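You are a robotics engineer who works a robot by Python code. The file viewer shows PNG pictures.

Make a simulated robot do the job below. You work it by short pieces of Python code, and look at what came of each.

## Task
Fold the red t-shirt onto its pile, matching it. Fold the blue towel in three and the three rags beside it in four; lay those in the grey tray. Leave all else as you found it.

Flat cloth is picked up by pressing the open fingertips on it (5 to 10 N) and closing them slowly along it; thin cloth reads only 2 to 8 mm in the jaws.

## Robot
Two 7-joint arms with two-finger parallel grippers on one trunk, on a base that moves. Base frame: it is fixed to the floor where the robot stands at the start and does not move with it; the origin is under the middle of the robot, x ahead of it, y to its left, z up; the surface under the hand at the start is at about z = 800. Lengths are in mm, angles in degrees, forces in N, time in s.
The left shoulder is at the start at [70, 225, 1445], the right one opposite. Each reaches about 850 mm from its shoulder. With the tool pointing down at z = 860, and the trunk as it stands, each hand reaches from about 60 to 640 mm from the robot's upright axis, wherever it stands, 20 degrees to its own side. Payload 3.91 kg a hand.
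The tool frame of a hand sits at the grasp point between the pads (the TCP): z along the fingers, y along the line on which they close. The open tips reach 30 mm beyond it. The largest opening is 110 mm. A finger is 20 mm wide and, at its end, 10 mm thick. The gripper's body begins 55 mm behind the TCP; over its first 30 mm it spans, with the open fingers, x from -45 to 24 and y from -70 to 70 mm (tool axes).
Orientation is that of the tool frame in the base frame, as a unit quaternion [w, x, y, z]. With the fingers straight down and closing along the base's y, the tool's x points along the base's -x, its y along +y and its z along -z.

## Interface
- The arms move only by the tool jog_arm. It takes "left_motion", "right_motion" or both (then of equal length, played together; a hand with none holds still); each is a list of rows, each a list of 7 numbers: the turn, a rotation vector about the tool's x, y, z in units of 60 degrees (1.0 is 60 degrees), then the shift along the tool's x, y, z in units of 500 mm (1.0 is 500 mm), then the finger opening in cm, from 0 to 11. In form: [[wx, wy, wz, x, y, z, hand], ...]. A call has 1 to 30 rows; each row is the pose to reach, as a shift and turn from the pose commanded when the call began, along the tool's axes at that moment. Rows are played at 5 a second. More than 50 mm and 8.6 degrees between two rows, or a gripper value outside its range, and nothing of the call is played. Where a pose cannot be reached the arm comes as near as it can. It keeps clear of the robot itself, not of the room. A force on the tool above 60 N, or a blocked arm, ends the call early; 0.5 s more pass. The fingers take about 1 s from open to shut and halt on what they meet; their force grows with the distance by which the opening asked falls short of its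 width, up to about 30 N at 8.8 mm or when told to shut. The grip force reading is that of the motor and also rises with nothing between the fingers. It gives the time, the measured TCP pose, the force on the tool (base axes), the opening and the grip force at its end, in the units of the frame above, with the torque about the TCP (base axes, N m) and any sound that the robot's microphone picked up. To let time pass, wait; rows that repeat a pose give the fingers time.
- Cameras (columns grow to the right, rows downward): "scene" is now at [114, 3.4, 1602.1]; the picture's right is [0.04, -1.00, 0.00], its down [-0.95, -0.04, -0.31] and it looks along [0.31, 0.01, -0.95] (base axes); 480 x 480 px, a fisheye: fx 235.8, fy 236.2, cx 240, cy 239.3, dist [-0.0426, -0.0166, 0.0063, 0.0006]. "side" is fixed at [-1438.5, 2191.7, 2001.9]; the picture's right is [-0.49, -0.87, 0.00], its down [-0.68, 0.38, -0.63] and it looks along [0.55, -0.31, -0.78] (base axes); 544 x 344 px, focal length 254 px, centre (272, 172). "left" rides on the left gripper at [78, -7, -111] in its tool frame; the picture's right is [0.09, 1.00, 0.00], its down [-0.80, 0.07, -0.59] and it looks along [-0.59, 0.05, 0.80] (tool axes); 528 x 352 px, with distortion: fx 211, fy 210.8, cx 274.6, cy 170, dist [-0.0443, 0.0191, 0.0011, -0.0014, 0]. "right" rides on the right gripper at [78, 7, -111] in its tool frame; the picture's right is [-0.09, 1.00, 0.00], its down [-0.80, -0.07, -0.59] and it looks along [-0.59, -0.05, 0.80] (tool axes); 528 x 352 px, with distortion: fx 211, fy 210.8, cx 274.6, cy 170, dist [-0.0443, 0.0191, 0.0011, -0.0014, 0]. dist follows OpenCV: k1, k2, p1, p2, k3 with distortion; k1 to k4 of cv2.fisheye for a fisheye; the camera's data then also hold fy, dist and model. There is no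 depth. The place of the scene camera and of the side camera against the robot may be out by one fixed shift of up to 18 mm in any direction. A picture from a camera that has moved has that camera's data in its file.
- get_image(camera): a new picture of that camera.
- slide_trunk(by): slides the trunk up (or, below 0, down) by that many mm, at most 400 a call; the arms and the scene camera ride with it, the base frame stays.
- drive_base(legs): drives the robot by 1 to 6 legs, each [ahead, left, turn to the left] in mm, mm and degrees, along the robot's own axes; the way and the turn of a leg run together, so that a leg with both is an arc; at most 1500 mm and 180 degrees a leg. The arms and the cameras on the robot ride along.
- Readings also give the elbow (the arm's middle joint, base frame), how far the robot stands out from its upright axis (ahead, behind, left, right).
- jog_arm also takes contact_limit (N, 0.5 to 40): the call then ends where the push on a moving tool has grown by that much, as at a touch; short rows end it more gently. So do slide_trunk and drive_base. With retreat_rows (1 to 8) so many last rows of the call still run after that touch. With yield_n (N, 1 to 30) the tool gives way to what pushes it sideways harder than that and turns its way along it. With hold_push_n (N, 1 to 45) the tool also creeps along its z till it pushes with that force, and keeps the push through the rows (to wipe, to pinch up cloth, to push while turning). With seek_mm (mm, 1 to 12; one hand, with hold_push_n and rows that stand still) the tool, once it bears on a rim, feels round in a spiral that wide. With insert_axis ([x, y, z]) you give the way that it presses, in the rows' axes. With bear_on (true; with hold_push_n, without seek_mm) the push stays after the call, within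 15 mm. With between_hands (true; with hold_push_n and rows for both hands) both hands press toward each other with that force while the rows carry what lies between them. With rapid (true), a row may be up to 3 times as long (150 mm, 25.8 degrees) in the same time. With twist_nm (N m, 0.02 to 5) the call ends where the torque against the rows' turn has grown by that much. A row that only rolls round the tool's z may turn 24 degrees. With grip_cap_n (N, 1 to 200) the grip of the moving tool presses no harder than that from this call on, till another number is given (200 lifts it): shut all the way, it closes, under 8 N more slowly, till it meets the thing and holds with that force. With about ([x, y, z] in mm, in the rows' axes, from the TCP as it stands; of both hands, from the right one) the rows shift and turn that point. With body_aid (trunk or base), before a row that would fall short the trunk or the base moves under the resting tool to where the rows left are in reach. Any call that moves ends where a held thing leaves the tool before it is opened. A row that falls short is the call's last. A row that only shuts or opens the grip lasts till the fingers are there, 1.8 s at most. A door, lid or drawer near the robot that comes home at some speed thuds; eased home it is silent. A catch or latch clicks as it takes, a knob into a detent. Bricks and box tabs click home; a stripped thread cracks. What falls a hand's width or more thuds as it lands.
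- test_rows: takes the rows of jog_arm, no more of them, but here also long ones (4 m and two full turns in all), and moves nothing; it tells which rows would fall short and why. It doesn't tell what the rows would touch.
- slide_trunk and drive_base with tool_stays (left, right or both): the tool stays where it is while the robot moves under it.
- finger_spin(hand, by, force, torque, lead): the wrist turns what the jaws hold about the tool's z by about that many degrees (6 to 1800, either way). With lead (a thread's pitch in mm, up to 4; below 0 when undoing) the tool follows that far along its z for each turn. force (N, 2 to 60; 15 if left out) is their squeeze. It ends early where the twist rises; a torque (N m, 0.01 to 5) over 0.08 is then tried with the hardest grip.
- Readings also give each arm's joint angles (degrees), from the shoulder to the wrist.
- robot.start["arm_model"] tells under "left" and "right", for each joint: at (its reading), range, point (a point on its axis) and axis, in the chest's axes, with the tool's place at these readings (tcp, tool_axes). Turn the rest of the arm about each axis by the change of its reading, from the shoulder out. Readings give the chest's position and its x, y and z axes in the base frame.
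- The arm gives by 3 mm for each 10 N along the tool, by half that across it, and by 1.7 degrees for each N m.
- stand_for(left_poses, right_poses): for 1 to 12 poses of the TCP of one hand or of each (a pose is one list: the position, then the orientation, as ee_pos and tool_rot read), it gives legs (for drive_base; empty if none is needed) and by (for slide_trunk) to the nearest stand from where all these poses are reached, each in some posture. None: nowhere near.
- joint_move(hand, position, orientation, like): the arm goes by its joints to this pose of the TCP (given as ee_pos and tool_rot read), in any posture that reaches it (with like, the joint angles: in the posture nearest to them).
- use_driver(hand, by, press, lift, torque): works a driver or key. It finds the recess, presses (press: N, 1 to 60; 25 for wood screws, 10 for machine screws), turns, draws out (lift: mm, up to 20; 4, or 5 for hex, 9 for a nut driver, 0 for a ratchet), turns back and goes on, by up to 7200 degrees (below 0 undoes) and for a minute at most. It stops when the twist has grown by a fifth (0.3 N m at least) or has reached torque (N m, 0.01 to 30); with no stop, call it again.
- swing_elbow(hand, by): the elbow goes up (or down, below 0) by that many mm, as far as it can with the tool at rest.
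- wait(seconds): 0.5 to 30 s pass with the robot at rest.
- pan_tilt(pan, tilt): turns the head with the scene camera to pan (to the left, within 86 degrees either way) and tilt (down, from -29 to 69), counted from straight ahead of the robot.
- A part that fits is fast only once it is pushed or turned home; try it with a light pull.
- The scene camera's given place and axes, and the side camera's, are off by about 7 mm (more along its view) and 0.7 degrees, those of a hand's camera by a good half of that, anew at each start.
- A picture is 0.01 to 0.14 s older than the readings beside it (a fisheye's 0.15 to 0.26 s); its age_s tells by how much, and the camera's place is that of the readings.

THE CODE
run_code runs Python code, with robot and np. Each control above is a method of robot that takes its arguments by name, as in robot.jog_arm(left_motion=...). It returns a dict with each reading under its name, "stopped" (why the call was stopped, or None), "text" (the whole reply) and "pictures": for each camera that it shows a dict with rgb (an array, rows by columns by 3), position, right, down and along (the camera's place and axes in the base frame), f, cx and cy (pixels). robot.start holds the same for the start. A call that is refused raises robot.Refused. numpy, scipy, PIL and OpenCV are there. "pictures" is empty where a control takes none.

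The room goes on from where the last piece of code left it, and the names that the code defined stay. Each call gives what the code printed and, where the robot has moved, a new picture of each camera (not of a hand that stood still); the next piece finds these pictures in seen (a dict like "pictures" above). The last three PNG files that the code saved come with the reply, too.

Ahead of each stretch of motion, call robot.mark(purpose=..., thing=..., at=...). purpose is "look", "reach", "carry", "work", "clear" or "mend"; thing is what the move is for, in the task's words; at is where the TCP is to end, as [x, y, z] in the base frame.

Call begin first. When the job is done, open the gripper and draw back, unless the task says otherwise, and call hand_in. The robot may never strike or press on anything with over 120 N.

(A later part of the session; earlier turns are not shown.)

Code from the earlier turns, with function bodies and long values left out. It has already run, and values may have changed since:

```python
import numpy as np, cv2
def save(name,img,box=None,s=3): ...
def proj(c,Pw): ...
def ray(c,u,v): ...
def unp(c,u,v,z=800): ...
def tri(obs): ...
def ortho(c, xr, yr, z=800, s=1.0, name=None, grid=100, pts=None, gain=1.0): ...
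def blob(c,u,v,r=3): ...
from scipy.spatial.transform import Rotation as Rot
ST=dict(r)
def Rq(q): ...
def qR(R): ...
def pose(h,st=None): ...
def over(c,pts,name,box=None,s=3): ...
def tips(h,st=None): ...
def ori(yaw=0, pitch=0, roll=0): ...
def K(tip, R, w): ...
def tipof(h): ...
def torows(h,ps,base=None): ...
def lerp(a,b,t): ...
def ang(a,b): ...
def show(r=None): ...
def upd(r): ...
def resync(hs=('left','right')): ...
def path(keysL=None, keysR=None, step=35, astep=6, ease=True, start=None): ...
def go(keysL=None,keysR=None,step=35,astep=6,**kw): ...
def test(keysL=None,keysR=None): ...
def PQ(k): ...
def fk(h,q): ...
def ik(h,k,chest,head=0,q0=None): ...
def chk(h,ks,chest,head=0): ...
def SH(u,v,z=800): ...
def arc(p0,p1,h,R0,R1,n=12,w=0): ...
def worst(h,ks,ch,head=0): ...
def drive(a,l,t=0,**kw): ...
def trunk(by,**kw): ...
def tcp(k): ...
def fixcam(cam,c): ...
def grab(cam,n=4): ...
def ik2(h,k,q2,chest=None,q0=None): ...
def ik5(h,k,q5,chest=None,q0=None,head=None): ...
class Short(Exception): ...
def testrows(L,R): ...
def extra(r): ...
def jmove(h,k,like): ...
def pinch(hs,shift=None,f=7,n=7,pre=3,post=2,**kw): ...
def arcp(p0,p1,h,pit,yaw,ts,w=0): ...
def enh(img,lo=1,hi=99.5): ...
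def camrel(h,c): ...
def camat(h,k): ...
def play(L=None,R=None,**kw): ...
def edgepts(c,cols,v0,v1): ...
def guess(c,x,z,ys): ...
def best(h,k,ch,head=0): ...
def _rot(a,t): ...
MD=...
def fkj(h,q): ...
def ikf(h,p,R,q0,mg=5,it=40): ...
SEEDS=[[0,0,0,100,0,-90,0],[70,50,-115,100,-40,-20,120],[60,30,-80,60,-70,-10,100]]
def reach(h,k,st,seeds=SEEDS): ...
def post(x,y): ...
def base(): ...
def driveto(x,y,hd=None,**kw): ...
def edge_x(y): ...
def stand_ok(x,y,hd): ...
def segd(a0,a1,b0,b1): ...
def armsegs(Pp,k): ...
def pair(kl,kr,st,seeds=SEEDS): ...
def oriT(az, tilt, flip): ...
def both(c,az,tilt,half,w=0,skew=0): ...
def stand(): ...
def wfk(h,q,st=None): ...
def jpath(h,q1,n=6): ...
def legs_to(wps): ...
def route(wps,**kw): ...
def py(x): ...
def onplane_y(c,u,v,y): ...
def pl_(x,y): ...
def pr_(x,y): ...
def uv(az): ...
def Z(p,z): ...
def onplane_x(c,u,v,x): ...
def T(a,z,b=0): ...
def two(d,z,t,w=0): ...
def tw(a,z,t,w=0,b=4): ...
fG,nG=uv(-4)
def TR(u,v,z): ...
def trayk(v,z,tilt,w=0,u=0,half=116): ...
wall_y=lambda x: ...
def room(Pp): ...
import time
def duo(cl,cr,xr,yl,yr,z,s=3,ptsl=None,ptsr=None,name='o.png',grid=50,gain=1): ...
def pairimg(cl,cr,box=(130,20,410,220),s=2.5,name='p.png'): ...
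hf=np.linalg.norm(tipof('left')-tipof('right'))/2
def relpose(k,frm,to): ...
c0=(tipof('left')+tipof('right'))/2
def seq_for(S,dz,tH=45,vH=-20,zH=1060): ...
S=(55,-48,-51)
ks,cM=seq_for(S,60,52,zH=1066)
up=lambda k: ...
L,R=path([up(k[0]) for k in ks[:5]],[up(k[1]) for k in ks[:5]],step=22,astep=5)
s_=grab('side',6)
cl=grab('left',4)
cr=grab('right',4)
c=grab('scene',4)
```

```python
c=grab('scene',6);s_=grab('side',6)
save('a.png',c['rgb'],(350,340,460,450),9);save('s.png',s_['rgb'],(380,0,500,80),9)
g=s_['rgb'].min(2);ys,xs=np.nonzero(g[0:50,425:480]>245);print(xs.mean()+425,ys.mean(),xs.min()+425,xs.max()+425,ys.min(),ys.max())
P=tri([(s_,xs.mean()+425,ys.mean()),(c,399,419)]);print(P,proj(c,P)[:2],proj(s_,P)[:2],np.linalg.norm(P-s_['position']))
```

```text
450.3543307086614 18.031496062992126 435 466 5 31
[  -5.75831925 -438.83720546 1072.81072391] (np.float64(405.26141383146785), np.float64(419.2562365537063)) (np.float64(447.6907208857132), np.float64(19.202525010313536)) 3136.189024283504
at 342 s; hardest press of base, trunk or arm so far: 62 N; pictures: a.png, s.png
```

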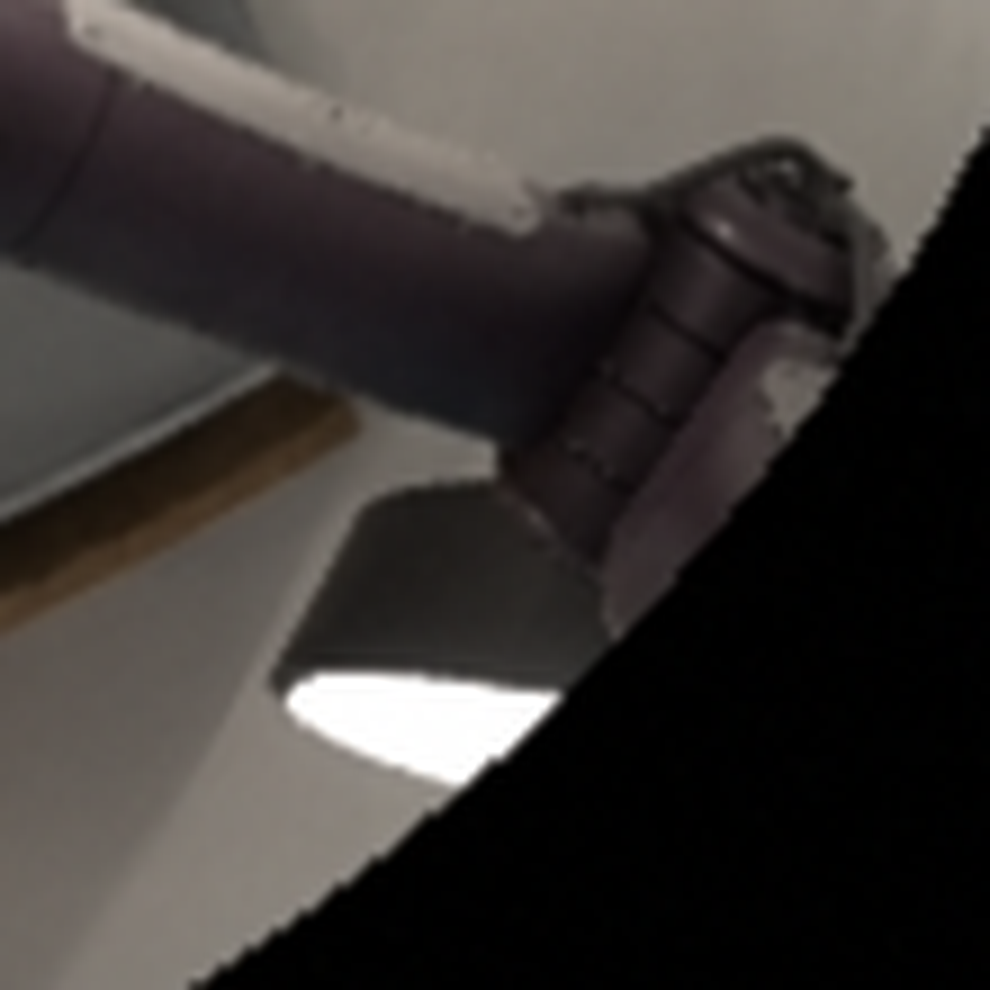

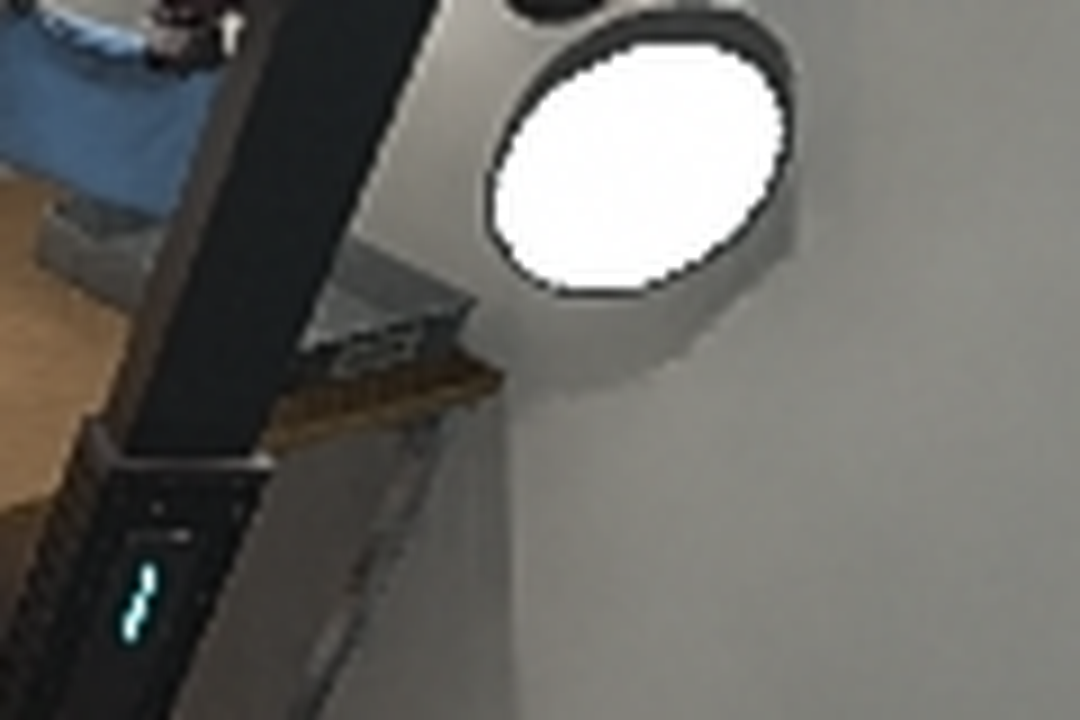

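```python
from scipy.optimize import least_squares
def outline(img,box,th=235):
    g=cv2.resize(img[box[1]:box[3],box[0]:box[2]].min(2),None,fx=4,fy=4,interpolation=cv2.INTER_LINEAR)
    cs,_=cv2.findContours((g>th-60).astype(np.uint8),cv2.RETR_EXTERNAL,cv2.CHAIN_APPROX_NONE);k=max(cs,key=len)[:,0,:]
    return (k+.5)/4-.5+[box[0],box[1]]
o1=outline(s_['rgb'],(428,0,475,40))[::6];o2=outline(c['rgb'],(375,405,425,435))[::3]
o2=o2[np.hypot(o2[:,0]-240,o2[:,1]-239.3)<243]
print(len(o1),len(o2))
D1=np.array([ray(s_,*p) for p in o1]);D2=np.array([ray(c,*p) for p in o2])
def resid(x):
    C=x[:3];n=np.array([np.cos(x[4])*np.cos(x[3]),np.cos(x[4])*np.sin(x[3]),np.sin(x[4])]);out=[]
    for cam,D,wt in((s_,D1,1),(c,D2,1)):
        p=np.asarray(cam['position']);t=((C-p)@n)/(D@n);Q=p+D*t[:,None];out.append((np.linalg.norm(Q-C,axis=1)-x[5])*np.abs(D@n)**.5*wt)
    return np.concatenate(out)
for az0,el0 in((2,0.3),(2.4,0),(1.6,.3)):
    f=least_squares(resid,[-50,-450,1080,az0,el0,110]);print(f.x[:3].round(),np.degrees(f.x[3:5]).round(),f.x[5].round(),np.sqrt(np.mean(f.fun**2)).round(1))
ortho(c,(60,700),(-720,-250),z=860,s=1.6,name='o.png',grid=50,gain=1.3)
```

```text
57 55
[ -24. -437. 1085.] [125.  -7.] 115.0 2.3
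[ -56. -372. 1108.] [99. 28.] 112.0 8.7
[ -24. -437. 1085.] [125.  -7.] 115.0 2.3
at 342 s; hardest press of base, trunk or arm so far: 62 N; pictures: o.png
```

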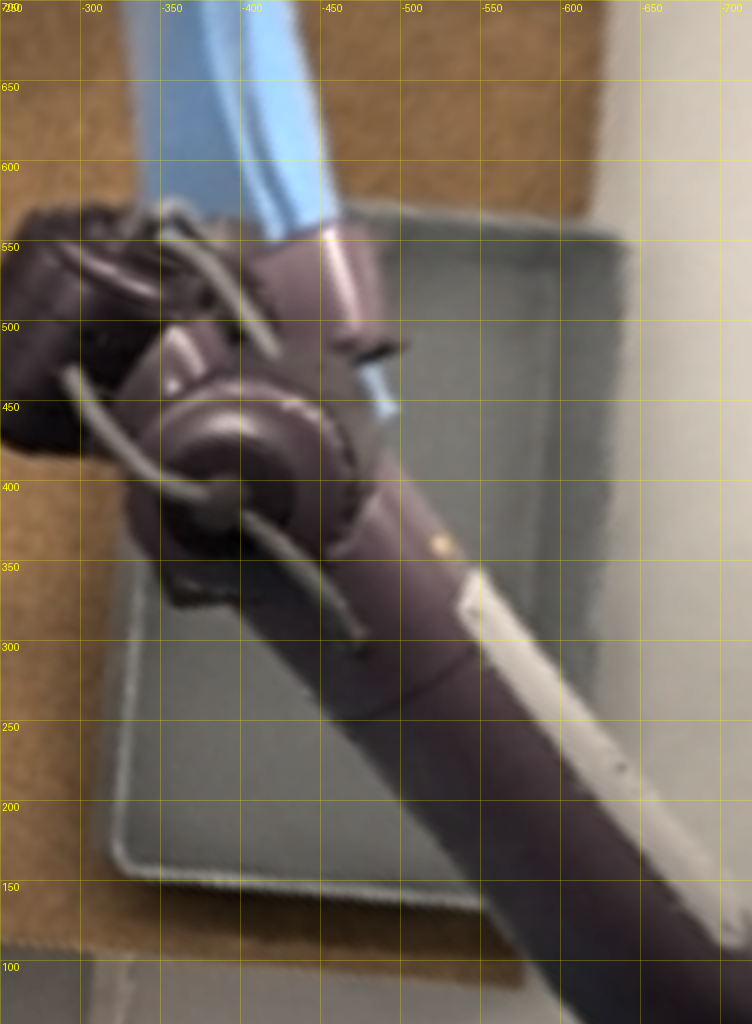

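```python
LC=np.array([-24,-437,1085.]);Ln=np.array([np.cos(np.radians(-7))*np.cos(np.radians(125)),np.cos(np.radians(-7))*np.sin(np.radians(125)),np.sin(np.radians(-7))])
def lampd(P):
    P=np.atleast_2d(P)-LC;h=P@Ln;r=np.linalg.norm(P-np.outer(h,Ln),axis=1)
    return np.hypot(np.maximum(np.maximum(h-5,-170-h),0),np.maximum(r-125,0))
def armpts(Pp,k):
    t=np.linspace(0,1,8)[:,None];P=[Pp[1]+(Pp[3]-Pp[1])*t,Pp[3][None],Pp[3]+(Pp[4]-Pp[3])*t,Pp[5][None],(k[0]+k[1]@np.array([78,0,-111.]))[None],(k[0]-k[1][:,2]*80)[None]]
    rad=[np.full(8,50),[62],np.full(8,44),[52],[28],[72]];return np.vstack(P),np.concatenate(rad)
def clear(Pp,k):
    P,r=armpts(Pp,k)
    lamp=(lampd(P)-r).min();wall=(P[:,1]-wall_y(P[:,0])-r).min()
    shelf=(np.hypot(np.maximum(497+0.087*P[:,1]-P[:,0],0),np.maximum(1410-P[:,2],0))-r).min()
    return np.array([lamp,wall,shelf])
def follow(h,ks,st,q0=None,sub=3):
    Rc=_rot((0,0,1),np.radians(st[3]));c=np.array(st[:3],float);q=SEEDS[0] if q0 is None else q0;out=[]
    kk=[ks[0]]+[lerp(ks[i],ks[i+1],t) for i in range(len(ks)-1) for t in np.linspace(0,1,sub+1)[1:]]
    for k in kk:
        q,n,Pp=ikf(h,Rc.T@(k[0]-c),Rc.T@k[1],q);Pw=Pp@Rc.T+c;out.append((q,n,Pw,k))
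    return out
p_,R_,Pp=wfk('right',np.array(ST['right_joint angles']));print('now',clear(Pp,(p_,R_)).round(),Pp.round())
def layk(u,tH=55,tE=20,zE=820): return [trayk(v,z,t,u=u,half=hf) for v,z,t in((-20,1060,tH),(-90,1030,tH),(-95,975,tH-5),(-20,910,(tH+tE)/2),(60,zE,tE),(85,zE+5,tE))]
res=[];t0=time.time()
for hd in (-35,-45,-55,-65,-75):
  for y in (-40,0,40,80,120):
    xm=max(x for x in range(-100,130,5) if stand_ok(x,y,hd))
    for zc in (1280,1360,1440):
      for tH in (55,70):
        st=(xm,y,zc,hd);ks=layk(35,tH)
        a=follow('left',[k[0] for k in ks],st,sub=1)
        if max(x[1] for x in a)>2: continue
        b=follow('right',[k[1] for k in ks],st,sub=1)
        if max(x[1] for x in b)>2: continue
        C=np.min([clear(x[2],x[3]) for x in a+b],0);d=min(min(segd(*s,*t) for s in armsegs(x[2],x[3]) for t in armsegs(y_[2],y_[3])) for x,y_ in zip(a,b))
        res.append((C[0].round(),st,tH,C.round(),round(d),min(x[0][3] for x in a).round(),min(x[0][5] for x in b).round()))
print(time.time()-t0)
for r in sorted(res,key=lambda r:-r[0])[:30]:print(r)
```

```text
now [ -8. 132. 180.] [[  66. -165. 1444.]
 [  28. -224. 1444.]
 [  46. -287. 1382.]
 [ 103. -426. 1234.]
 [ 328. -251. 1216.]
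 [ 375. -194. 1203.]
 [ 385. -236. 1170.]]
4.485753536224365
(np.float64(14.0), (55, 40, 1440, -65), 70, array([14., 85., 87.]), 209, np.float64(25.0), np.float64(-98.0))
(np.float64(4.0), (55, 40, 1440, -65), 55, array([ 4., 70., 94.]), 209, np.float64(25.0), np.float64(-94.0))
(np.float64(-7.0), (55, 80, 1360, -65), 70, array([ -7.,  85., 140.]), 233, np.float64(25.0), np.float64(-98.0))
(np.float64(-9.0), (50, 0, 1440, -65), 70, array([-9., 85., 90.]), 232, np.float64(34.0), np.float64(-103.0))
(np.float64(-14.0), (60, 120, 1280, -65), 70, array([-14.,  85., 189.]), 233, np.float64(25.0), np.float64(-98.0))
(np.float64(-15.0), (50, 0, 1440, -65), 55, array([-15.,  70., 108.]), 233, np.float64(35.0), np.float64(-98.0))
(np.float64(-15.0), (60, 120, 1280, -65), 55, array([-15.,  70., 172.]), 225, np.float64(25.0), np.float64(-98.0))
(np.float64(-18.0), (55, 80, 1360, -65), 55, array([-18.,  70., 140.]), 233, np.float64(26.0), np.float64(-96.0))
(np.float64(-30.0), (45, -40, 1440, -65), 70, array([-30.,  85.,  93.]), 233, np.float64(48.0), np.float64(-108.0))
(np.float64(-33.0), (65, 0, 1440, -55), 70, array([-33.,  85.,  90.]), 212, np.float64(25.0), np.float64(-109.0))
(np.float64(-35.0), (45, -40, 1440, -65), 55, array([-35.,  70., 118.]), 233, np.float64(48.0), np.float64(-103.0))
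(np.float64(-35.0), (55, 40, 1360, -65), 70, array([-35.,  85., 139.]), 233, np.float64(44.0), np.float64(-104.0))
(np.float64(-35.0), (40, 40, 1280, -75), 70, array([-35.,  85., 205.]), 233, np.float64(66.0), np.float64(-103.0))
(np.float64(-36.0), (55, 80, 1280, -65), 55, array([-36.,  70., 172.]), 233, np.float64(43.0), np.float64(-103.0))
(np.float64(-37.0), (65, 0, 1440, -55), 55, array([-37.,  70.,  93.]), 212, np.float64(25.0), np.float64(-103.0))
(np.float64(-37.0), (40, 40, 1280, -75), 55, array([-37.,  70., 172.]), 218, np.float64(69.0), np.float64(-103.0))
(np.float64(-38.0), (55, 40, 1360, -65), 55, array([-38.,  70., 153.]), 233, np.float64(46.0), np.float64(-101.0))
(np.float64(-40.0), (55, 80, 1280, -65), 70, array([-40.,  85., 194.]), 233, np.float64(44.0), np.float64(-104.0))
(np.float64(-44.0), (60, -40, 1440, -55), 55, array([-44.,  70., 107.]), 233, np.float64(35.0), np.float64(-108.0))
(np.float64(-44.0), (65, 40, 1360, -55), 55, array([-44.,  70., 138.]), 233, np.float64(26.0), np.float64(-106.0))
(np.float64(-44.0), (70, 80, 1280, -55), 55, array([-44.,  70., 172.]), 228, np.float64(25.0), np.float64(-108.0))
(np.float64(-44.0), (70, 80, 1280, -55), 70, array([-44.,  85., 187.]), 233, np.float64(25.0), np.float64(-109.0))
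(np.float64(-44.0), (50, 0, 1360, -65), 55, array([-44.,  70., 161.]), 233, np.float64(57.0), np.float64(-106.0))
(np.float64(-44.0), (55, 40, 1280, -65), 55, array([-44.,  70., 172.]), 233, np.float64(59.0), np.float64(-108.0))
(np.float64(-44.0), (55, 40, 1280, -65), 70, array([-44.,  85., 196.]), 233, np.float64(58.0), np.float64(-109.0))
(np.float64(-44.0), (35, -40, 1360, -75), 55, array([-44.,  70., 172.]), 220, np.float64(73.0), np.float64(-105.0))
(np.float64(-44.0), (35, -40, 1360, -75), 70, array([-44.,  85., 141.]), 233, np.float64(74.0), np.float64(-108.0))
(np.float64(-44.0), (40, 0, 1280, -75), 70, array([-44.,  85., 204.]), 233, np.float64(76.0), np.float64(-108.0))
(np.float64(-46.0), (50, 0, 1360, -65), 70, array([-46.,  85., 142.]), 233, np.float64(56.0), np.float64(-109.0))
(np.float64(-47.0), (65, 40, 1360, -55), 70, array([-47.,  85., 139.]), 233, np.float64(25.0), np.float64(-110.0))
at 342 s; hardest press of base, trunk or arm so far: 62 N; pictures: none, as the robot has not moved
```

```python
def swivel(Pp,h):
    s,e,w=Pp[1],Pp[3],Pp[4];a=(w-s)/np.linalg.norm(w-s);d=np.array([0,0,-1.]);d-=a*(d@a);d/=np.linalg.norm(d);o=np.cross(a,d)*(1 if h=='left' else -1);v=e-s
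    return np.degrees(np.arctan2(v@o,v@d))
UPS=[[70,50,-115,100,-40,-20,120],[80,30,-130,80,-10,-60,120],[60,30,-100,90,0,-80,60],[90,20,-140,70,-20,-30,150]]
res=[];t0=time.time()
for hd in (-25,-35,-45,-55):
  for y in (-200,-150,-100,-50,0):
    xm=max(x for x in range(-100,130,5) if stand_ok(x,y,hd))
    for zc in (1380,1440):
      for tH in (35,55):
        st=(xm,y,zc,hd);ks=layk(30,tH)
        a=follow('left',[k[0] for k in ks],st,sub=1)
        if max(x[1] for x in a)>2: continue
        for sd in UPS:
            b=follow('right',[k[1] for k in ks],st,q0=sd,sub=1)
            if max(x[1] for x in b)>2: continue
            C=np.min([clear(x[2],x[3]) for x in a+b],0);d=min(min(segd(*s,*t) for s in armsegs(x[2],x[3]) for t in armsegs(y_[2],y_[3])) for x,y_ in zip(a,b))
            res.append((min(C.min(),d-130).round(),st,tH,C.round(),round(d),[round(swivel(x[2],'right')) for x in b],b[0][0].round().tolist(),b[-1][0].round().tolist()))
print(time.time()-t0,swivel(Pp,'right'))
for r in sorted(res,key=lambda r:-r[0])[:25]:print(r)
```

```text
5.011464357376099 60.18023751411923
(np.float64(-4.0), (65, -150, 1440, -45), 35, array([ -4.,   1., 118.]), 196, [130, 136, 135, 129, 115, 106], [105.0, -9.0, -131.0, 108.0, -79.0, -8.0, 165.0], [63.0, -12.0, -134.0, 71.0, -63.0, -26.0, 143.0])
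(np.float64(-4.0), (65, -150, 1440, -45), 35, array([ -4.,   1., 118.]), 196, [132, 137, 135, 128, 115, 106], [106.0, -10.0, -131.0, 108.0, -77.0, -7.0, 165.0], [63.0, -12.0, -134.0, 71.0, -63.0, -26.0, 143.0])
(np.float64(-4.0), (70, -100, 1380, -45), 35, array([ -4.,  24., 118.]), 212, [138, 142, 138, 133, 127, 124], [118.0, -1.0, -132.0, 115.0, -74.0, -3.0, 158.0], [80.0, -10.0, -140.0, 87.0, -59.0, -17.0, 152.0])
(np.float64(-4.0), (70, -100, 1380, -45), 35, array([ -4.,  24., 118.]), 212, [145, 143, 138, 133, 126, 124], [122.0, -5.0, -135.0, 116.0, -68.0, 0.0, 160.0], [80.0, -10.0, -140.0, 87.0, -59.0, -17.0, 152.0])
(np.float64(-4.0), (70, -100, 1380, -45), 35, array([ -4.,  20., 118.]), 212, [133, 136, 136, 131, 125, 122], [115.0, 1.0, -129.0, 114.0, -79.0, -5.0, 157.0], [80.0, -9.0, -139.0, 87.0, -60.0, -18.0, 151.0])
(np.float64(-4.0), (70, -100, 1440, -45), 35, array([ -4.,  21., 118.]), 208, [130, 134, 134, 129, 122, 119], [104.0, -0.0, -132.0, 108.0, -78.0, -13.0, 157.0], [69.0, -9.0, -141.0, 74.0, -56.0, -21.0, 143.0])
(np.float64(-4.0), (70, -100, 1440, -45), 35, array([ -4.,  21., 118.]), 208, [144, 138, 134, 129, 122, 119], [112.0, -9.0, -140.0, 110.0, -66.0, -6.0, 161.0], [69.0, -9.0, -141.0, 74.0, -56.0, -21.0, 143.0])
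(np.float64(-4.0), (70, -100, 1440, -45), 35, array([ -4.,  19., 118.]), 208, [128, 133, 133, 128, 121, 118], [103.0, 0.0, -131.0, 108.0, -79.0, -14.0, 156.0], [69.0, -9.0, -140.0, 74.0, -56.0, -21.0, 143.0])
(np.float64(-4.0), (75, -50, 1380, -45), 35, array([ -4.,  40., 118.]), 221, [138, 139, 135, 131, 126, 123], [118.0, 6.0, -135.0, 113.0, -72.0, -7.0, 149.0], [80.0, -1.0, -138.0, 87.0, -58.0, -20.0, 143.0])
(np.float64(-4.0), (75, -50, 1380, -45), 35, array([ -4.,  40., 118.]), 221, [135, 138, 136, 132, 126, 124], [116.0, 8.0, -134.0, 113.0, -74.0, -8.0, 149.0], [81.0, -1.0, -138.0, 87.0, -57.0, -20.0, 143.0])
(np.float64(-4.0), (75, -50, 1380, -45), 35, array([ -4.,  40., 118.]), 221, [132, 134, 134, 131, 125, 123], [114.0, 10.0, -131.0, 113.0, -77.0, -10.0, 148.0], [80.0, -0.0, -138.0, 87.0, -58.0, -20.0, 142.0])
(np.float64(-4.0), (55, -100, 1440, -55), 35, array([ -4.,  40., 118.]), 211, [131, 135, 135, 127, 105, 98], [103.0, -12.0, -130.0, 96.0, -76.0, -10.0, 147.0], [58.0, -12.0, -125.0, 59.0, -62.0, -31.0, 120.0])
(np.float64(-4.0), (55, -100, 1440, -55), 35, array([ -4.,  40., 118.]), 211, [128, 132, 132, 127, 105, 98], [102.0, -11.0, -128.0, 96.0, -78.0, -12.0, 146.0], [58.0, -12.0, -125.0, 59.0, -62.0, -31.0, 120.0])
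(np.float64(-4.0), (55, -100, 1440, -55), 35, array([ -4.,  40., 118.]), 212, [126, 130, 130, 125, 105, 98], [101.0, -10.0, -127.0, 95.0, -79.0, -13.0, 146.0], [58.0, -12.0, -125.0, 59.0, -62.0, -31.0, 120.0])
(np.float64(-4.0), (60, -50, 1380, -55), 35, array([ -4.,  40., 118.]), 214, [137, 140, 139, 135, 128, 121], [114.0, -5.0, -130.0, 101.0, -72.0, -5.0, 141.0], [78.0, -12.0, -136.0, 75.0, -59.0, -16.0, 134.0])
(np.float64(-4.0), (60, -50, 1380, -55), 35, array([ -4.,  40., 118.]), 214, [143, 146, 141, 136, 127, 121], [118.0, -8.0, -134.0, 102.0, -67.0, -1.0, 143.0], [78.0, -12.0, -136.0, 75.0, -59.0, -16.0, 134.0])
(np.float64(-4.0), (60, -50, 1380, -55), 35, array([ -4.,  40., 118.]), 214, [132, 135, 134, 130, 124, 121], [112.0, -3.0, -127.0, 100.0, -76.0, -8.0, 139.0], [78.0, -12.0, -136.0, 75.0, -59.0, -16.0, 134.0])
(np.float64(-4.0), (60, -50, 1440, -55), 35, array([ -4.,  40., 113.]), 218, [127, 131, 131, 126, 120, 114], [101.0, -3.0, -129.0, 94.0, -76.0, -16.0, 138.0], [66.0, -12.0, -135.0, 61.0, -56.0, -21.0, 124.0])
(np.float64(-4.0), (60, -50, 1440, -55), 35, array([ -4.,  40., 113.]), 218, [131, 135, 135, 130, 121, 114], [103.0, -5.0, -131.0, 94.0, -73.0, -13.0, 139.0], [66.0, -12.0, -135.0, 61.0, -56.0, -21.0, 124.0])
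(np.float64(-4.0), (60, -50, 1440, -55), 35, array([ -4.,  40., 113.]), 218, [131, 135, 135, 130, 121, 114], [103.0, -5.0, -131.0, 94.0, -73.0, -13.0, 139.0], [66.0, -12.0, -135.0, 61.0, -56.0, -21.0, 124.0])
(np.float64(-4.0), (65, 0, 1380, -55), 35, array([ -4.,  40., 118.]), 229, [128, 131, 131, 127, 122, 120], [109.0, 4.0, -127.0, 96.0, -75.0, -12.0, 130.0], [78.0, -5.0, -134.0, 73.0, -57.0, -17.0, 125.0])
(np.float64(-4.0), (65, 0, 1380, -55), 35, array([ -4.,  40., 118.]), 227, [145, 143, 140, 136, 130, 128], [118.0, -4.0, -139.0, 98.0, -63.0, -2.0, 136.0], [81.0, -9.0, -140.0, 74.0, -53.0, -13.0, 130.0])
(np.float64(-4.0), (65, 0, 1380, -55), 35, array([ -4.,  40., 118.]), 228, [137, 139, 139, 135, 130, 127], [114.0, 1.0, -133.0, 97.0, -69.0, -7.0, 132.0], [81.0, -8.0, -140.0, 74.0, -54.0, -13.0, 129.0])
(np.float64(-17.0), (85, -100, 1380, -35), 35, array([ -4., -17.,  72.]), 214, [133, 134, 131, 127, 121, 118], [117.0, 12.0, -134.0, 126.0, -79.0, -7.0, 166.0], [78.0, 4.0, -137.0, 96.0, -63.0, -26.0, 157.0])
(np.float64(-17.0), (85, -100, 1380, -35), 35, array([ -4., -17.,  72.]), 214, [133, 134, 131, 127, 121, 118], [117.0, 12.0, -134.0, 126.0, -79.0, -7.0, 166.0], [78.0, 4.0, -137.0, 96.0, -63.0, -26.0, 157.0])
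at 342 s; hardest press of base, trunk or arm so far: 62 N; pictures: none, as the robot has not moved
```

```python
e1=np.cross([0,0,1],Ln);e1/=np.linalg.norm(e1);e2=np.cross(Ln,e1)
th=np.linspace(0,2*np.pi,40)
ring=lambda d,r:[LC-Ln*d+r*(np.cos(t)*e1+np.sin(t)*e2) for t in th]
over(c,ring(0,123)+ring(130,88),'a.png',(350,340,460,450),9)
over(s_,ring(0,123)+ring(130,88),'s.png',(400,0,500,60),9)
save('s2.png',s_['rgb'],(55,30,130,100),10)
```

```text
at 342 s; hardest press of base, trunk or arm so far: 62 N; pictures: a.png, s.png, s2.png
```

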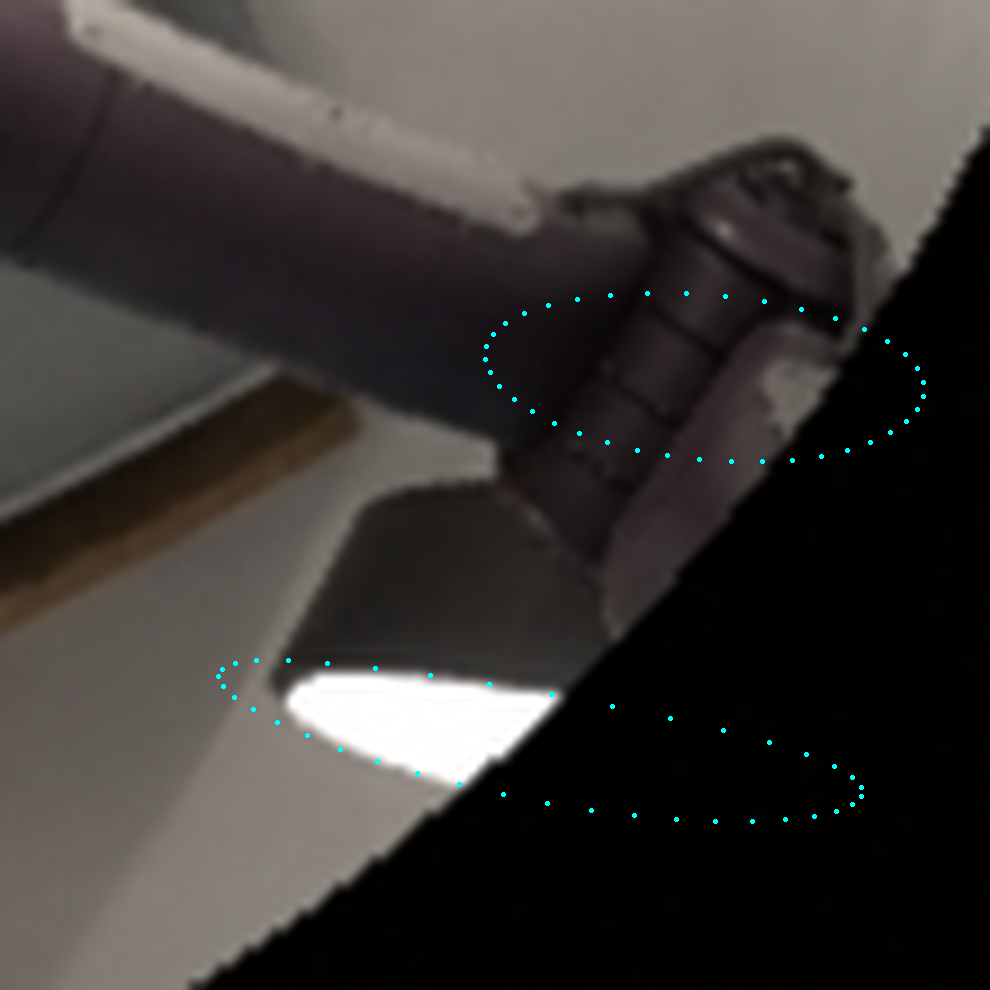

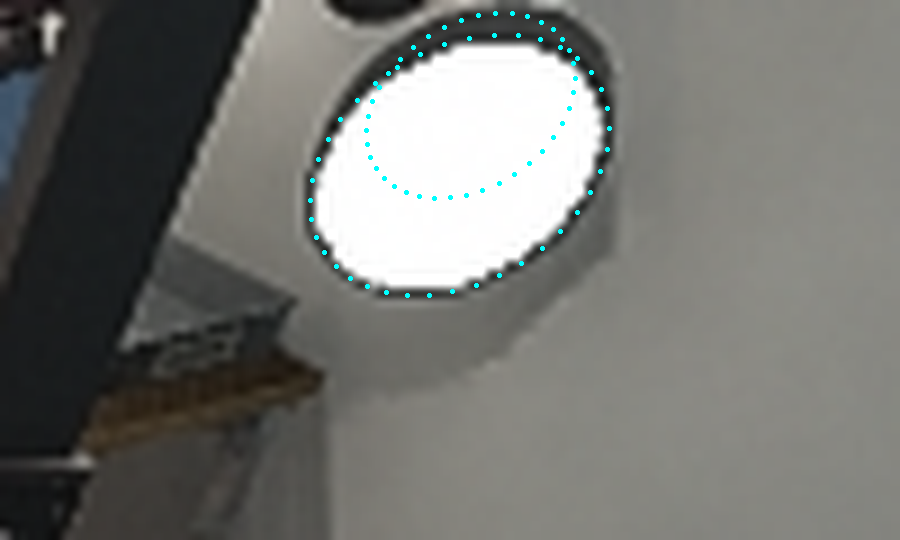

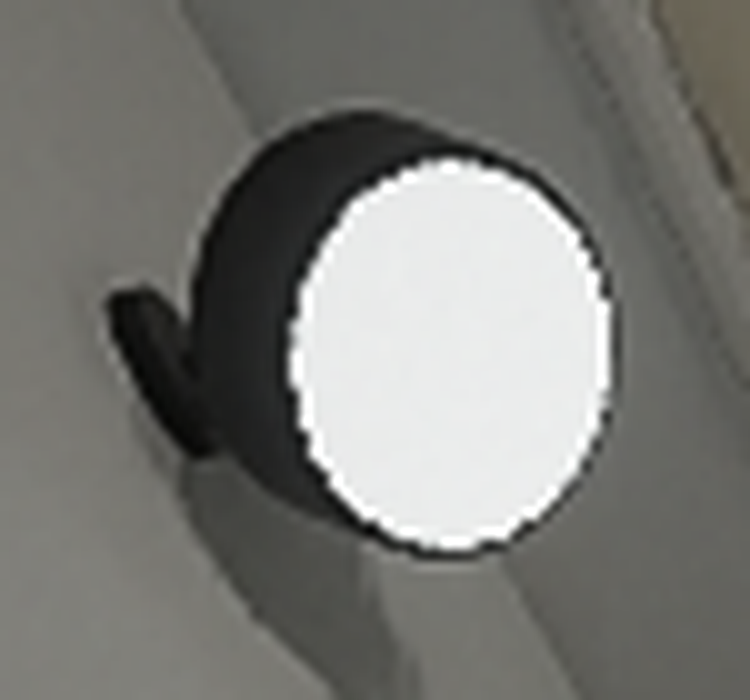

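```python
def lampd(P):
    P=np.atleast_2d(P);Q=P-LC;h=Q@Ln;r=np.linalg.norm(Q-np.outer(h,Ln),axis=1)
    d=np.hypot(np.maximum(np.maximum(h-3,-72-h),0),np.maximum(r-122,0))
    d2=np.hypot(np.maximum(np.maximum(h+70,-220-h),0),np.maximum(r-55,0));return np.minimum(d,d2)
def layk(u,tH,tE,zE): return [trayk(v,z,t,u=u,half=hf) for v,z,t in((-20,1060,tH),(-90,1030,tH),(-95,975,tH),(-20,910,(2*tH+tE)/3),(60,zE,tE),(85,zE+3,tE))]
res=[];t0=time.time()
for hd in (-55,-62,-69,-76):
  for y in (0,30,60,90,120):
    xm=max(x for x in range(-100,130,5) if stand_ok(x,y,hd))
    for zc in (1330,1385,1440):
      for tH,tE,zE in ((55,20,820),(70,20,820),(70,45,860)):
        st=(xm,y,zc,hd);ks=layk(38,tH,tE,zE)
        a=follow('left',[k[0] for k in ks],st,sub=1)
        if max(x[1] for x in a)>2: continue
        b=follow('right',[k[1] for k in ks],st,q0=[10,-5,-30,90,0,-90,0],sub=1)
        if max(x[1] for x in b)>2: continue
        Cs=[clear(x[2],x[3]) for x in b];C=np.min(Cs+[clear(x[2],x[3]) for x in a],0);d=min(min(segd(*s,*t) for s in armsegs(x[2],x[3]) for t in armsegs(y_[2],y_[3])) for x,y_ in zip(a,b))
        res.append((int(C[0]),st,tH,tE,[int(x[0]) for x in Cs],int(d),int(min(x[0][3] for x in a)),[int(swivel(x[2],'right')) for x in b],[int(x[0][1]) for x in b],int(min(x[0][5] for x in b))))
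print(time.time()-t0)
for r in sorted(res,key=lambda r:-r[0])[:22]:print(r)
```

```text
4.441803693771362
(27, (55, 90, 1385, -69), 70, 20, [45, 27, 31, 42, 53, 62], 231, 25, [83, 86, 88, 70, 36, 35], [4, 1, -4, -2, -9, -7], -92)
(27, (55, 90, 1385, -69), 70, 45, [45, 27, 31, 54, 76, 86], 231, 26, [83, 86, 88, 80, 61, 60], [4, 1, -4, -5, -4, -4], -92)
(21, (55, 120, 1330, -69), 70, 20, [42, 21, 24, 43, 55, 68], 232, 25, [80, 83, 86, 68, 31, 30], [7, 4, 0, 1, -6, -6], -92)
(21, (55, 120, 1330, -69), 70, 45, [42, 21, 24, 50, 79, 90], 232, 27, [80, 83, 86, 78, 58, 58], [7, 4, 0, 0, 0, 0], -92)
(18, (55, 90, 1385, -69), 55, 20, [40, 20, 18, 35, 57, 67], 232, 25, [62, 65, 68, 56, 33, 32], [6, 4, 0, -1, -9, -7], -90)
(16, (55, 120, 1330, -69), 55, 20, [41, 18, 16, 38, 62, 75], 225, 25, [58, 60, 64, 53, 28, 28], [6, 4, 1, 0, -7, -6], -91)
(12, (50, 60, 1385, -69), 70, 20, [27, 12, 12, 24, 40, 51], 232, 33, [82, 85, 88, 70, 34, 33], [3, 1, -3, -2, -8, -7], -96)
(12, (50, 60, 1385, -69), 70, 45, [27, 12, 12, 36, 60, 71], 232, 42, [82, 85, 88, 79, 60, 59], [3, 1, -3, -5, -5, -5], -96)
(4, (45, 60, 1330, -76), 70, 45, [26, 4, 7, 35, 66, 77], 232, 62, [78, 81, 84, 76, 57, 56], [-4, -5, -10, -11, -10, -10], -95)
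(2, (55, 90, 1330, -69), 70, 20, [24, 2, 2, 23, 46, 59], 232, 36, [79, 83, 86, 67, 29, 28], [7, 5, 1, 2, -5, -4], -96)
(2, (55, 90, 1330, -69), 70, 45, [24, 2, 2, 30, 62, 74], 232, 44, [79, 83, 86, 78, 58, 57], [7, 5, 1, 0, 0, 0], -96)
(1, (55, 0, 1440, -62), 70, 45, [17, 10, 1, 3, 20, 24], 231, 37, [84, 88, 90, 80, 61, 59], [7, 8, 2, -2, -2, -3], -104)
(0, (50, 60, 1385, -69), 55, 20, [23, 4, 0, 17, 44, 56], 232, 35, [62, 64, 68, 56, 32, 31], [5, 4, 1, 0, -8, -7], -93)
(-5, (55, 0, 1440, -62), 70, 20, [17, 10, 1, -5, 9, 20], 231, 27, [84, 88, 90, 72, 37, 35], [7, 8, 2, 2, -1, -1], -104)
(-5, (55, 90, 1330, -69), 55, 20, [22, -1, -5, 22, 51, 65], 232, 40, [58, 60, 65, 53, 27, 27], [6, 6, 4, 2, -5, -5], -95)
(-7, (50, 30, 1385, -69), 70, 20, [6, -4, -7, 5, 26, 39], 232, 46, [81, 85, 88, 69, 33, 32], [2, 2, -2, -1, -6, -6], -100)
(-7, (50, 30, 1385, -69), 70, 45, [6, -4, -7, 14, 43, 52], 232, 53, [81, 85, 88, 78, 59, 58], [2, 2, -2, -5, -4, -5], -100)
(-8, (60, 60, 1385, -62), 70, 20, [6, -1, -8, 2, 27, 41], 231, 25, [83, 87, 90, 71, 34, 33], [14, 14, 9, 9, 2, 2], -101)
(-8, (60, 60, 1385, -62), 70, 45, [6, -1, -8, 8, 38, 47], 231, 28, [83, 87, 90, 81, 62, 60], [14, 14, 9, 6, 5, 5], -101)
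(-11, (40, 30, 1330, -76), 70, 45, [7, -10, -11, 18, 51, 62], 232, 69, [77, 81, 84, 75, 56, 55], [-6, -6, -10, -11, -11, -11], -99)
(-14, (55, 0, 1440, -62), 55, 20, [-3, -4, -14, -13, 13, 24], 232, 28, [67, 69, 73, 60, 35, 34], [12, 14, 10, 6, -1, -1], -99)
(-14, (60, 90, 1330, -62), 70, 20, [4, -12, -14, 4, 40, 54], 232, 25, [79, 83, 88, 68, 28, 27], [17, 17, 13, 13, 2, 3], -100)
at 342 s; hardest press of base, trunk or arm so far: 62 N; pictures: none, as the robot has not moved
```

```python
def iksw(h,k,st,sw,q0):
    Rc=_rot((0,0,1),np.radians(st[3]));cc=np.array(st[:3],float);p=Rc.T@(k[0]-cc);R=Rc.T@k[1]
    def f(q):
        a,B,Pp,_=fkj(h,q);return np.r_[a-p,Rot.from_matrix(B@R.T).as_rotvec()*230,(swivel(Pp,h)-sw)*2]
    lo=MD[h]['lo']+3;hi=MD[h]['hi']-3;lo[3]=18
    r=least_squares(f,np.clip(q0,lo+.1,hi-.1),bounds=(lo,hi),max_nfev=25);a,B,Pp,_=fkj(h,r.x)
    return r.x,np.linalg.norm(r.fun),Pp@Rc.T+cc
for st in [(55,80,1385,-68),(60,50,1385,-60),(60,20,1440,-60)]:
  for tH in (45,70):
    ks=layk(38,tH,20,820);print(st,tH)
    a=follow('left',[k[0] for k in ks],st,sub=1);print('  left',[int(x[1]) for x in a],[int(x[0][3]) for x in a],[int(x[0][1]) for x in a])
    for i in (0,2,3,4):
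        o=[];q=np.array([15,-5,-30,80,0,-90,0.])
        for sw in (10,25,40,55,70,85,100,115):
            q,n,Pw=iksw('right',ks[i][1],st,sw,q);o.append(f"{sw}:{int(clear(Pw,ks[i][1])[0])}({int(q[1])},{int(q[4])},{int(q[5])})" if n<3 else f"{sw}:-")
        print('  ',i,' '.join(o))
```

```text
(55, 80, 1385, -68) 45
  left [0, 0, 0, 0, 0, 0] [65, 38, 25, 39, 30, 42] [13, 8, 3, 6, 8, 10]
   0 10:- 25:- 40:- 55:45(-1,-80,-80) 70:- 85:- 100:85(-6,-80,-41) 115:85(-9,-76,-29)
   2 10:74(-19,53,-49) 25:63(-12,45,-59) 40:31(-4,28,-68) 55:6(2,-8,-72) 70:28(0,-39,-64) 85:58(-3,-51,-52) 100:74(-8,-56,-40) 115:74(-12,-57,-28)
   3 10:79(-18,51,-55) 25:79(-10,40,-65) 40:43(-2,13,-72) 55:16(0,-28,-70) 70:33(-3,-48,-59) 85:57(-7,-55,-47) 100:76(-11,-58,-35) 115:79(-15,-58,-23)
   4 10:104(-16,26,-64) 25:67(-9,0,-68) 40:41(-7,-27,-63) 55:41(-8,-42,-53) 70:57(-12,-50,-41) 85:75(-16,-53,-29) 100:91(-19,-54,-17) 115:-
(55, 80, 1385, -68) 70
  left [0, 0, 0, 0, 0, 0] [74, 49, 30, 46, 25, 37] [34, 22, 15, 24, 12, 17]
   0 10:- 25:- 40:- 55:- 70:- 85:70(-8,-80,-83) 100:- 115:-
   2 10:- 25:- 40:74(-17,57,-41) 55:71(-12,53,-53) 70:46(-7,43,-64) 85:20(-2,17,-73) 100:54(-8,-34,-69) 115:74(-17,-51,-56)
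   3 10:- 25:100(-16,56,-48) 40:97(-11,50,-59) 55:68(-5,36,-68) 70:34(0,0,-74) 85:49(-7,-40,-66) 100:76(-14,-53,-54) 115:99(-19,-58,-41)
   4 10:104(-16,26,-64) 25:67(-9,0,-68) 40:41(-7,-27,-63) 55:41(-8,-42,-53) 70:57(-12,-50,-41) 85:75(-16,-53,-29) 100:91(-19,-54,-17) 115:-
(60, 50, 1385, -60) 45
  left [0, 0, 0, 0, 0, 0] [64, 37, 25, 39, 31, 43] [9, 2, -5, -1, 0, 2]
   0 10:- 25:14(1,-80,-107) 40:0(12,-39,-100) 55:-1(17,15,-99) 70:-9(12,69,-104) 85:- 100:- 115:-
   2 10:68(-10,66,-53) 25:40(-3,62,-63) 40:11(5,50,-73) 55:-29(16,-2,-81) 70:-8(13,-55,-70) 85:21(10,-64,-58) 100:56(6,-66,-46) 115:74(2,-65,-35)
   3 10:79(-10,64,-59) 25:63(-2,57,-69) 40:24(6,33,-78) 55:-19(12,-41,-77) 70:-10(9,-61,-65) 85:10(6,-66,-53) 100:44(2,-66,-41) 115:78(-2,-64,-29)
   4 10:93(-7,36,-69) 25:50(1,5,-74) 40:5(5,-33,-70) 55:-5(5,-51,-60) 70:-1(3,-57,-48) 85:6(1,-59,-37) 100:29(-2,-58,-25) 115:58(-6,-55,-14)
(60, 50, 1385, -60) 70
  left [0, 0, 0, 0, 0, 0] [73, 48, 29, 45, 25, 37] [30, 16, 9, 18, 6, 10]
   0 10:- 25:- 40:- 55:-2(7,-74,-111) 70:-11(14,-39,-105) 85:-4(16,3,-103) 100:12(10,48,-106) 115:-
   2 10:74(-13,70,-23) 25:74(-8,72,-35) 40:55(-4,72,-47) 55:34(0,71,-58) 70:12(3,66,-70) 85:-13(8,49,-80) 100:- 115:-
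   3 10:100(-12,70,-41) 25:95(-7,70,-52) 40:70(-2,66,-63) 55:42(3,57,-74) 70:1(11,20,-83) 85:5(2,-60,-71) 100:41(-4,-68,-58) 115:75(-10,-70,-45)
   4 10:93(-7,36,-69) 25:50(1,5,-74) 40:5(5,-33,-70) 55:-5(5,-51,-60) 70:-1(3,-57,-48) 85:6(1,-59,-37) 100:29(-2,-58,-25) 115:58(-6,-55,-14)
(60, 20, 1440, -60) 45
  left [0, 0, 0, 0, 0, 0] [67, 41, 25, 36, 25, 38] [14, 6, -3, 0, -3, -3]
   0 10:- 25:- 40:6(8,-65,-99) 55:2(16,1,-96) 70:1(8,79,-101) 85:- 100:- 115:-
   2 10:63(-10,62,-49) 25:37(-3,58,-60) 40:10(4,47,-69) 55:-16(12,17,-77) 70:7(12,-40,-72) 85:44(8,-57,-61) 100:74(3,-62,-49) 115:74(-1,-62,-37)
   3 10:79(-10,57,-55) 25:53(-3,49,-65) 40:19(4,30,-73) 55:-11(10,-15,-75) 70:4(7,-48,-66) 85:34(2,-58,-54) 100:66(-2,-60,-42) 115:79(-7,-60,-30)
   4 10:77(-8,28,-62) 25:43(-1,7,-66) 40:12(1,-18,-65) 55:6(1,-37,-57) 70:16(-1,-47,-47) 85:34(-4,-51,-36) 100:56(-8,-52,-24) 115:80(-12,-50,-14)
(60, 20, 1440, -60) 70
  left [0, 0, 1, 0, 1, 0] [72, 46, 25, 41, 25, 38] [32, 17, 10, 22, 6, 12]
   0 10:- 25:- 40:- 55:- 70:6(8,-46,-105) 85:21(11,0,-103) 100:38(6,47,-105) 115:-
   2 10:74(-16,69,-20) 25:74(-13,70,-32) 40:60(-9,69,-44) 55:41(-5,67,-56) 70:19(-1,61,-68) 85:-1(3,45,-79) 100:55(-4,-53,-75) 115:74(-13,-65,-60)
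   3 10:100(-15,66,-37) 25:87(-10,64,-49) 40:65(-5,60,-60) 55:38(0,50,-70) 70:5(5,20,-79) 85:27(-1,-48,-72) 100:66(-9,-61,-58) 115:96(-16,-65,-44)
   4 10:77(-8,28,-62) 25:43(-1,7,-66) 40:12(1,-18,-65) 55:6(1,-37,-57) 70:16(-1,-47,-47) 85:34(-4,-51,-36) 100:56(-8,-52,-24) 115:80(-12,-50,-14)
at 342 s; hardest press of base, trunk or arm so far: 62 N; pictures: none, as the robot has not moved
```

```python
def worst(k,st):
    o=[];q=np.array([15,-5,-30,80,0,-90,0.])
    for sw in (25,40,55,62,70,78,85,100):
        q,n,Pw=iksw('right',k,st,sw,q)
        if n<3:o.append(clear(Pw,k)[0])
    return int(min(o)) if o else None
t0=time.time();res=[]
for hd,y,zc in [(-69,90,1385),(-69,110,1350),(-72,110,1370),(-72,130,1330),(-75,130,1350),(-75,150,1310),(-72,150,1290),(-75,110,1390),(-78,130,1370)]:
    xm=max(x for x in range(-100,130,2) if stand_ok(x,y,hd));st=(xm,y,zc,hd)
    ks=layk(35,65,22,822)
    a=follow('left',[k[0] for k in ks],st,sub=1)
    print(st,'left',[int(x[1]) for x in a],[int(x[0][3]) for x in a],'right',[worst(k[1],st) for k in ks[:5]])
print(time.time()-t0)
```

```text
(54, 90, 1385, -69) left [0, 0, 0, 0, 0, 0] [72, 47, 28, 43, 25, 38] right [65, 20, 24, 36, 49]
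(56, 110, 1350, -69) left [0, 0, 0, 0, 0, 0] [71, 45, 28, 44, 25, 39] right [49, 19, 21, 34, 45]
(54, 110, 1370, -72) left [0, 0, 0, 0, 0, 0] [72, 46, 29, 44, 25, 38] right [78, 36, 43, 54, 65]
(54, 130, 1330, -72) left [0, 0, 0, 0, 0, 0] [71, 44, 29, 45, 27, 40] right [79, 36, 38, 51, 60]
(52, 130, 1350, -75) left [0, 0, 0, 0, 0, 0] [72, 46, 30, 45, 27, 40] right [82, 54, 63, 70, 80]
(54, 150, 1310, -75) left [0, 0, 0, 0, 0, 0] [70, 44, 29, 46, 29, 41] right [78, 52, 58, 67, 76]
(56, 150, 1290, -72) left [0, 0, 0, 0, 0, 0] [68, 41, 27, 45, 28, 40] right [62, 37, 37, 52, 59]
(50, 110, 1390, -75) left [0, 0, 0, 0, 0, 0] [72, 47, 28, 43, 25, 38] right [78, 58, 69, 79, None]
(48, 130, 1370, -78) left [0, 0, 0, 0, 0, 0] [72, 47, 29, 44, 25, 39] right [87, 64, None, None, None]
6.741835832595825
at 342 s; hardest press of base, trunk or arm so far: 62 N; pictures: none, as the robot has not moved
```

```python
S=(53,125,-73.5);zS=1335
print([bool(stand_ok(*w)) for w in [(92,90,-38),(80,110,-48),(68,128,-58)]])
for st in [(92,90,1443,-38),(68,128,1443,-58)]:
    for h in('left','right'):
        k=(*pose(h),0);b=follow(h,[k],st,q0=ST[h+'_joint angles'])[0];print(h,b[0].round(),round(b[1],1),clear(b[2],k).round())
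robot.mark(purpose='carry',thing='blue towel',at=[520,-520,1075])
route([(92,90,-38),(68,128,-58)],tool_stays='both');show()
```

```text
[True, True, True]
left [ 33.  17. -32.  74. -36. -29. -55.] 0.0 [475. 368. 113.]
right [ 41.  32. -73. 102. -17. -99.  28.] 0.1 [ 19. 202. 181.]
left [ 20.  35. -17.  83. -35. -27. -46.] 0.3 [475. 368.  95.]
right [ 54.   6. -83.  75. -22. -84.  25.] 0.3 [ 88. 290. 181.]
left tip [ 643.7 -310.2 1066.7] z [ 0.18 -0.77 -0.61] w 3.5 gf 29.8 F [-1.3, 0.6, 0.1] el [490.0, 194.0, 1217.0] q [19, 36, -17, 85, -35, -27, -45]
right tip [ 416.6 -364.  1065.7] z [ 0.18 -0.77 -0.61] w 6.5 gf 26.1 F [0.3, 1.2, 1.3] el [29.0, -265.0, 1267.0] q [54, 6, -83, 77, -19, -86, 23]
t 347.2 base [66.8, 126.0, -58.0] chest [70.1, 122.4, 1443.7]
at 347 s; hardest press of base, trunk or arm so far: 62 N; pictures: scene, side
```

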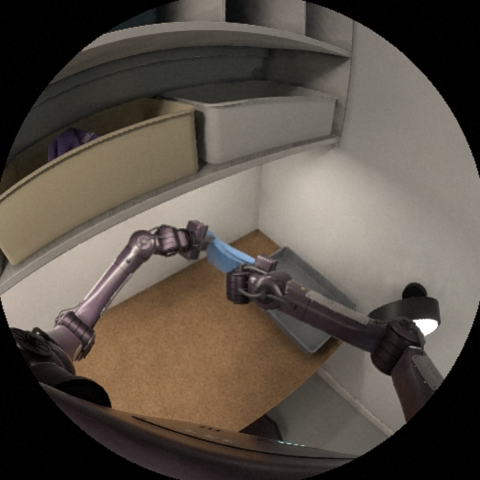

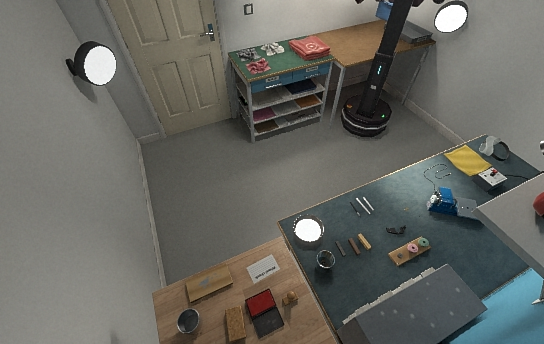

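```python
c=grab('scene',6)
rim=[TR(a,b,860) for a in np.linspace(-221,221,12) for b in(-141,141)]+[TR(a,b,860) for b in np.linspace(-141,141,8) for a in(-221,221)]
over(c,ring(0,122)+ring(70,122)+rim,'a.png',(240,220,460,380),5)
ks=layk(35,62,22,822);st=(S[0],S[1],zS,S[2])
b0=tuple(base());dz=zS-ST['chest position'][2]
rel=lambda k:(lambda k:(k[0]-[0,0,dz],k[1],k[2]))(relpose(k,S,b0))
print(testrows([rel(k[0]) for k in ks],[rel(k[1]) for k in ks]))
print([tcp(rel(k)) for k in ks[0]])
for h,i in(('left',0),('right',1)):
    for x in follow(h,[k[i] for k in ks],st,q0=ST[h+'_joint angles'],sub=2): print(h,x[0].round(),round(x[1],1),clear(x[2],x[3]).round(),x[2][3].round())
```

```text
every row is in reach
[[683.2, -352.4, 1182.8], [454.2, -395.0, 1182.8]]
left [ 35.  32. -16.  73. -39. -21. -49.] 0.5 [334. 158. 158.] [ 482.   13. 1136.]
left [ 41.  28. -20.  62. -36. -18. -54.] 0.1 [321. 123. 158.] [ 469.  -20. 1146.]
left [ 48.  23. -23.  48. -33. -14. -59.] 0.2 [309.  88. 156.] [ 453.  -57. 1163.]
left [ 49.  21. -24.  42. -31. -11. -61.] 0.1 [311.  85. 158.] [ 446.  -63. 1163.]
left [ 50.  19. -26.  35. -29.  -6. -64.] 0.1 [315.  83. 159.] [ 437.  -74. 1167.]
left [ 45.  22. -25.  43. -32. -13. -61.] 0.2 [330. 113. 162.] [ 448.  -47. 1149.]
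left [ 41.  25. -25.  48. -35. -18. -59.] 0.1 [341. 143. 163.] [ 456.  -27. 1139.]
left [ 43.  25. -27.  43. -43. -26. -56.] 0.3 [349. 164. 161.] [ 457.  -35. 1146.]
left [ 48.  22. -30.  32. -48. -33. -57.] 0.0 [360. 182. 159.] [ 448.  -59. 1160.]
left [ 45.  24. -30.  38. -50. -34. -54.] 0.0 [361. 195. 159.] [ 456.  -42. 1151.]
left [ 42.  27. -29.  43. -51. -34. -51.] 0.0 [363. 207. 160.] [ 463.  -26. 1144.]
right [ 64.   1. -81.  69. -19. -87.  20.] 0.0 [ 57. 158. 248.] [ -52. -259. 1208.]
right [ 66.  -0. -83.  61. -18. -80.  20.] 0.0 [ 47. 123. 261.] [ -45. -260. 1215.]
right [ 67.  -3. -85.  51. -16. -73.  20.] 0.1 [ 40.  88. 273.] [ -32. -257. 1221.]
right [ 66.  -5. -89.  46. -14. -69.  20.] 0.0 [ 39.  85. 297.] [ -23. -250. 1215.]
right [ 64.  -8. -92.  39. -11. -66.  21.] 0.1 [ 42.  83. 321.] [ -10. -240. 1208.]
right [ 61.  -7. -87.  44. -15. -68.  21.] 0.1 [ 46. 114. 331.] [ -18. -234. 1192.]
right [ 56.  -7. -82.  46. -18. -69.  21.] 0.0 [ 53. 143. 342.] [ -21. -225. 1174.]
right [ 51.  -9. -71.  42. -25. -67.  18.] 0.2 [ 57. 164. 351.] [ -15. -207. 1157.]
right [ 45. -12. -57.  39. -23. -66.   7.] 4.1 [ 65. 182. 370.] [  -9. -184. 1137.]
right [ 44. -12. -57.  41. -24. -68.   8.] 1.2 [ 72. 195. 367.] [ -10. -180. 1133.]
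right [ 42. -12. -57.  43. -24. -70.   9.] 0.2 [ 78. 207. 366.] [ -13. -177. 1128.]
at 349 s; hardest press of base, trunk or arm so far: 62 N; pictures: scene, side, a.png
```

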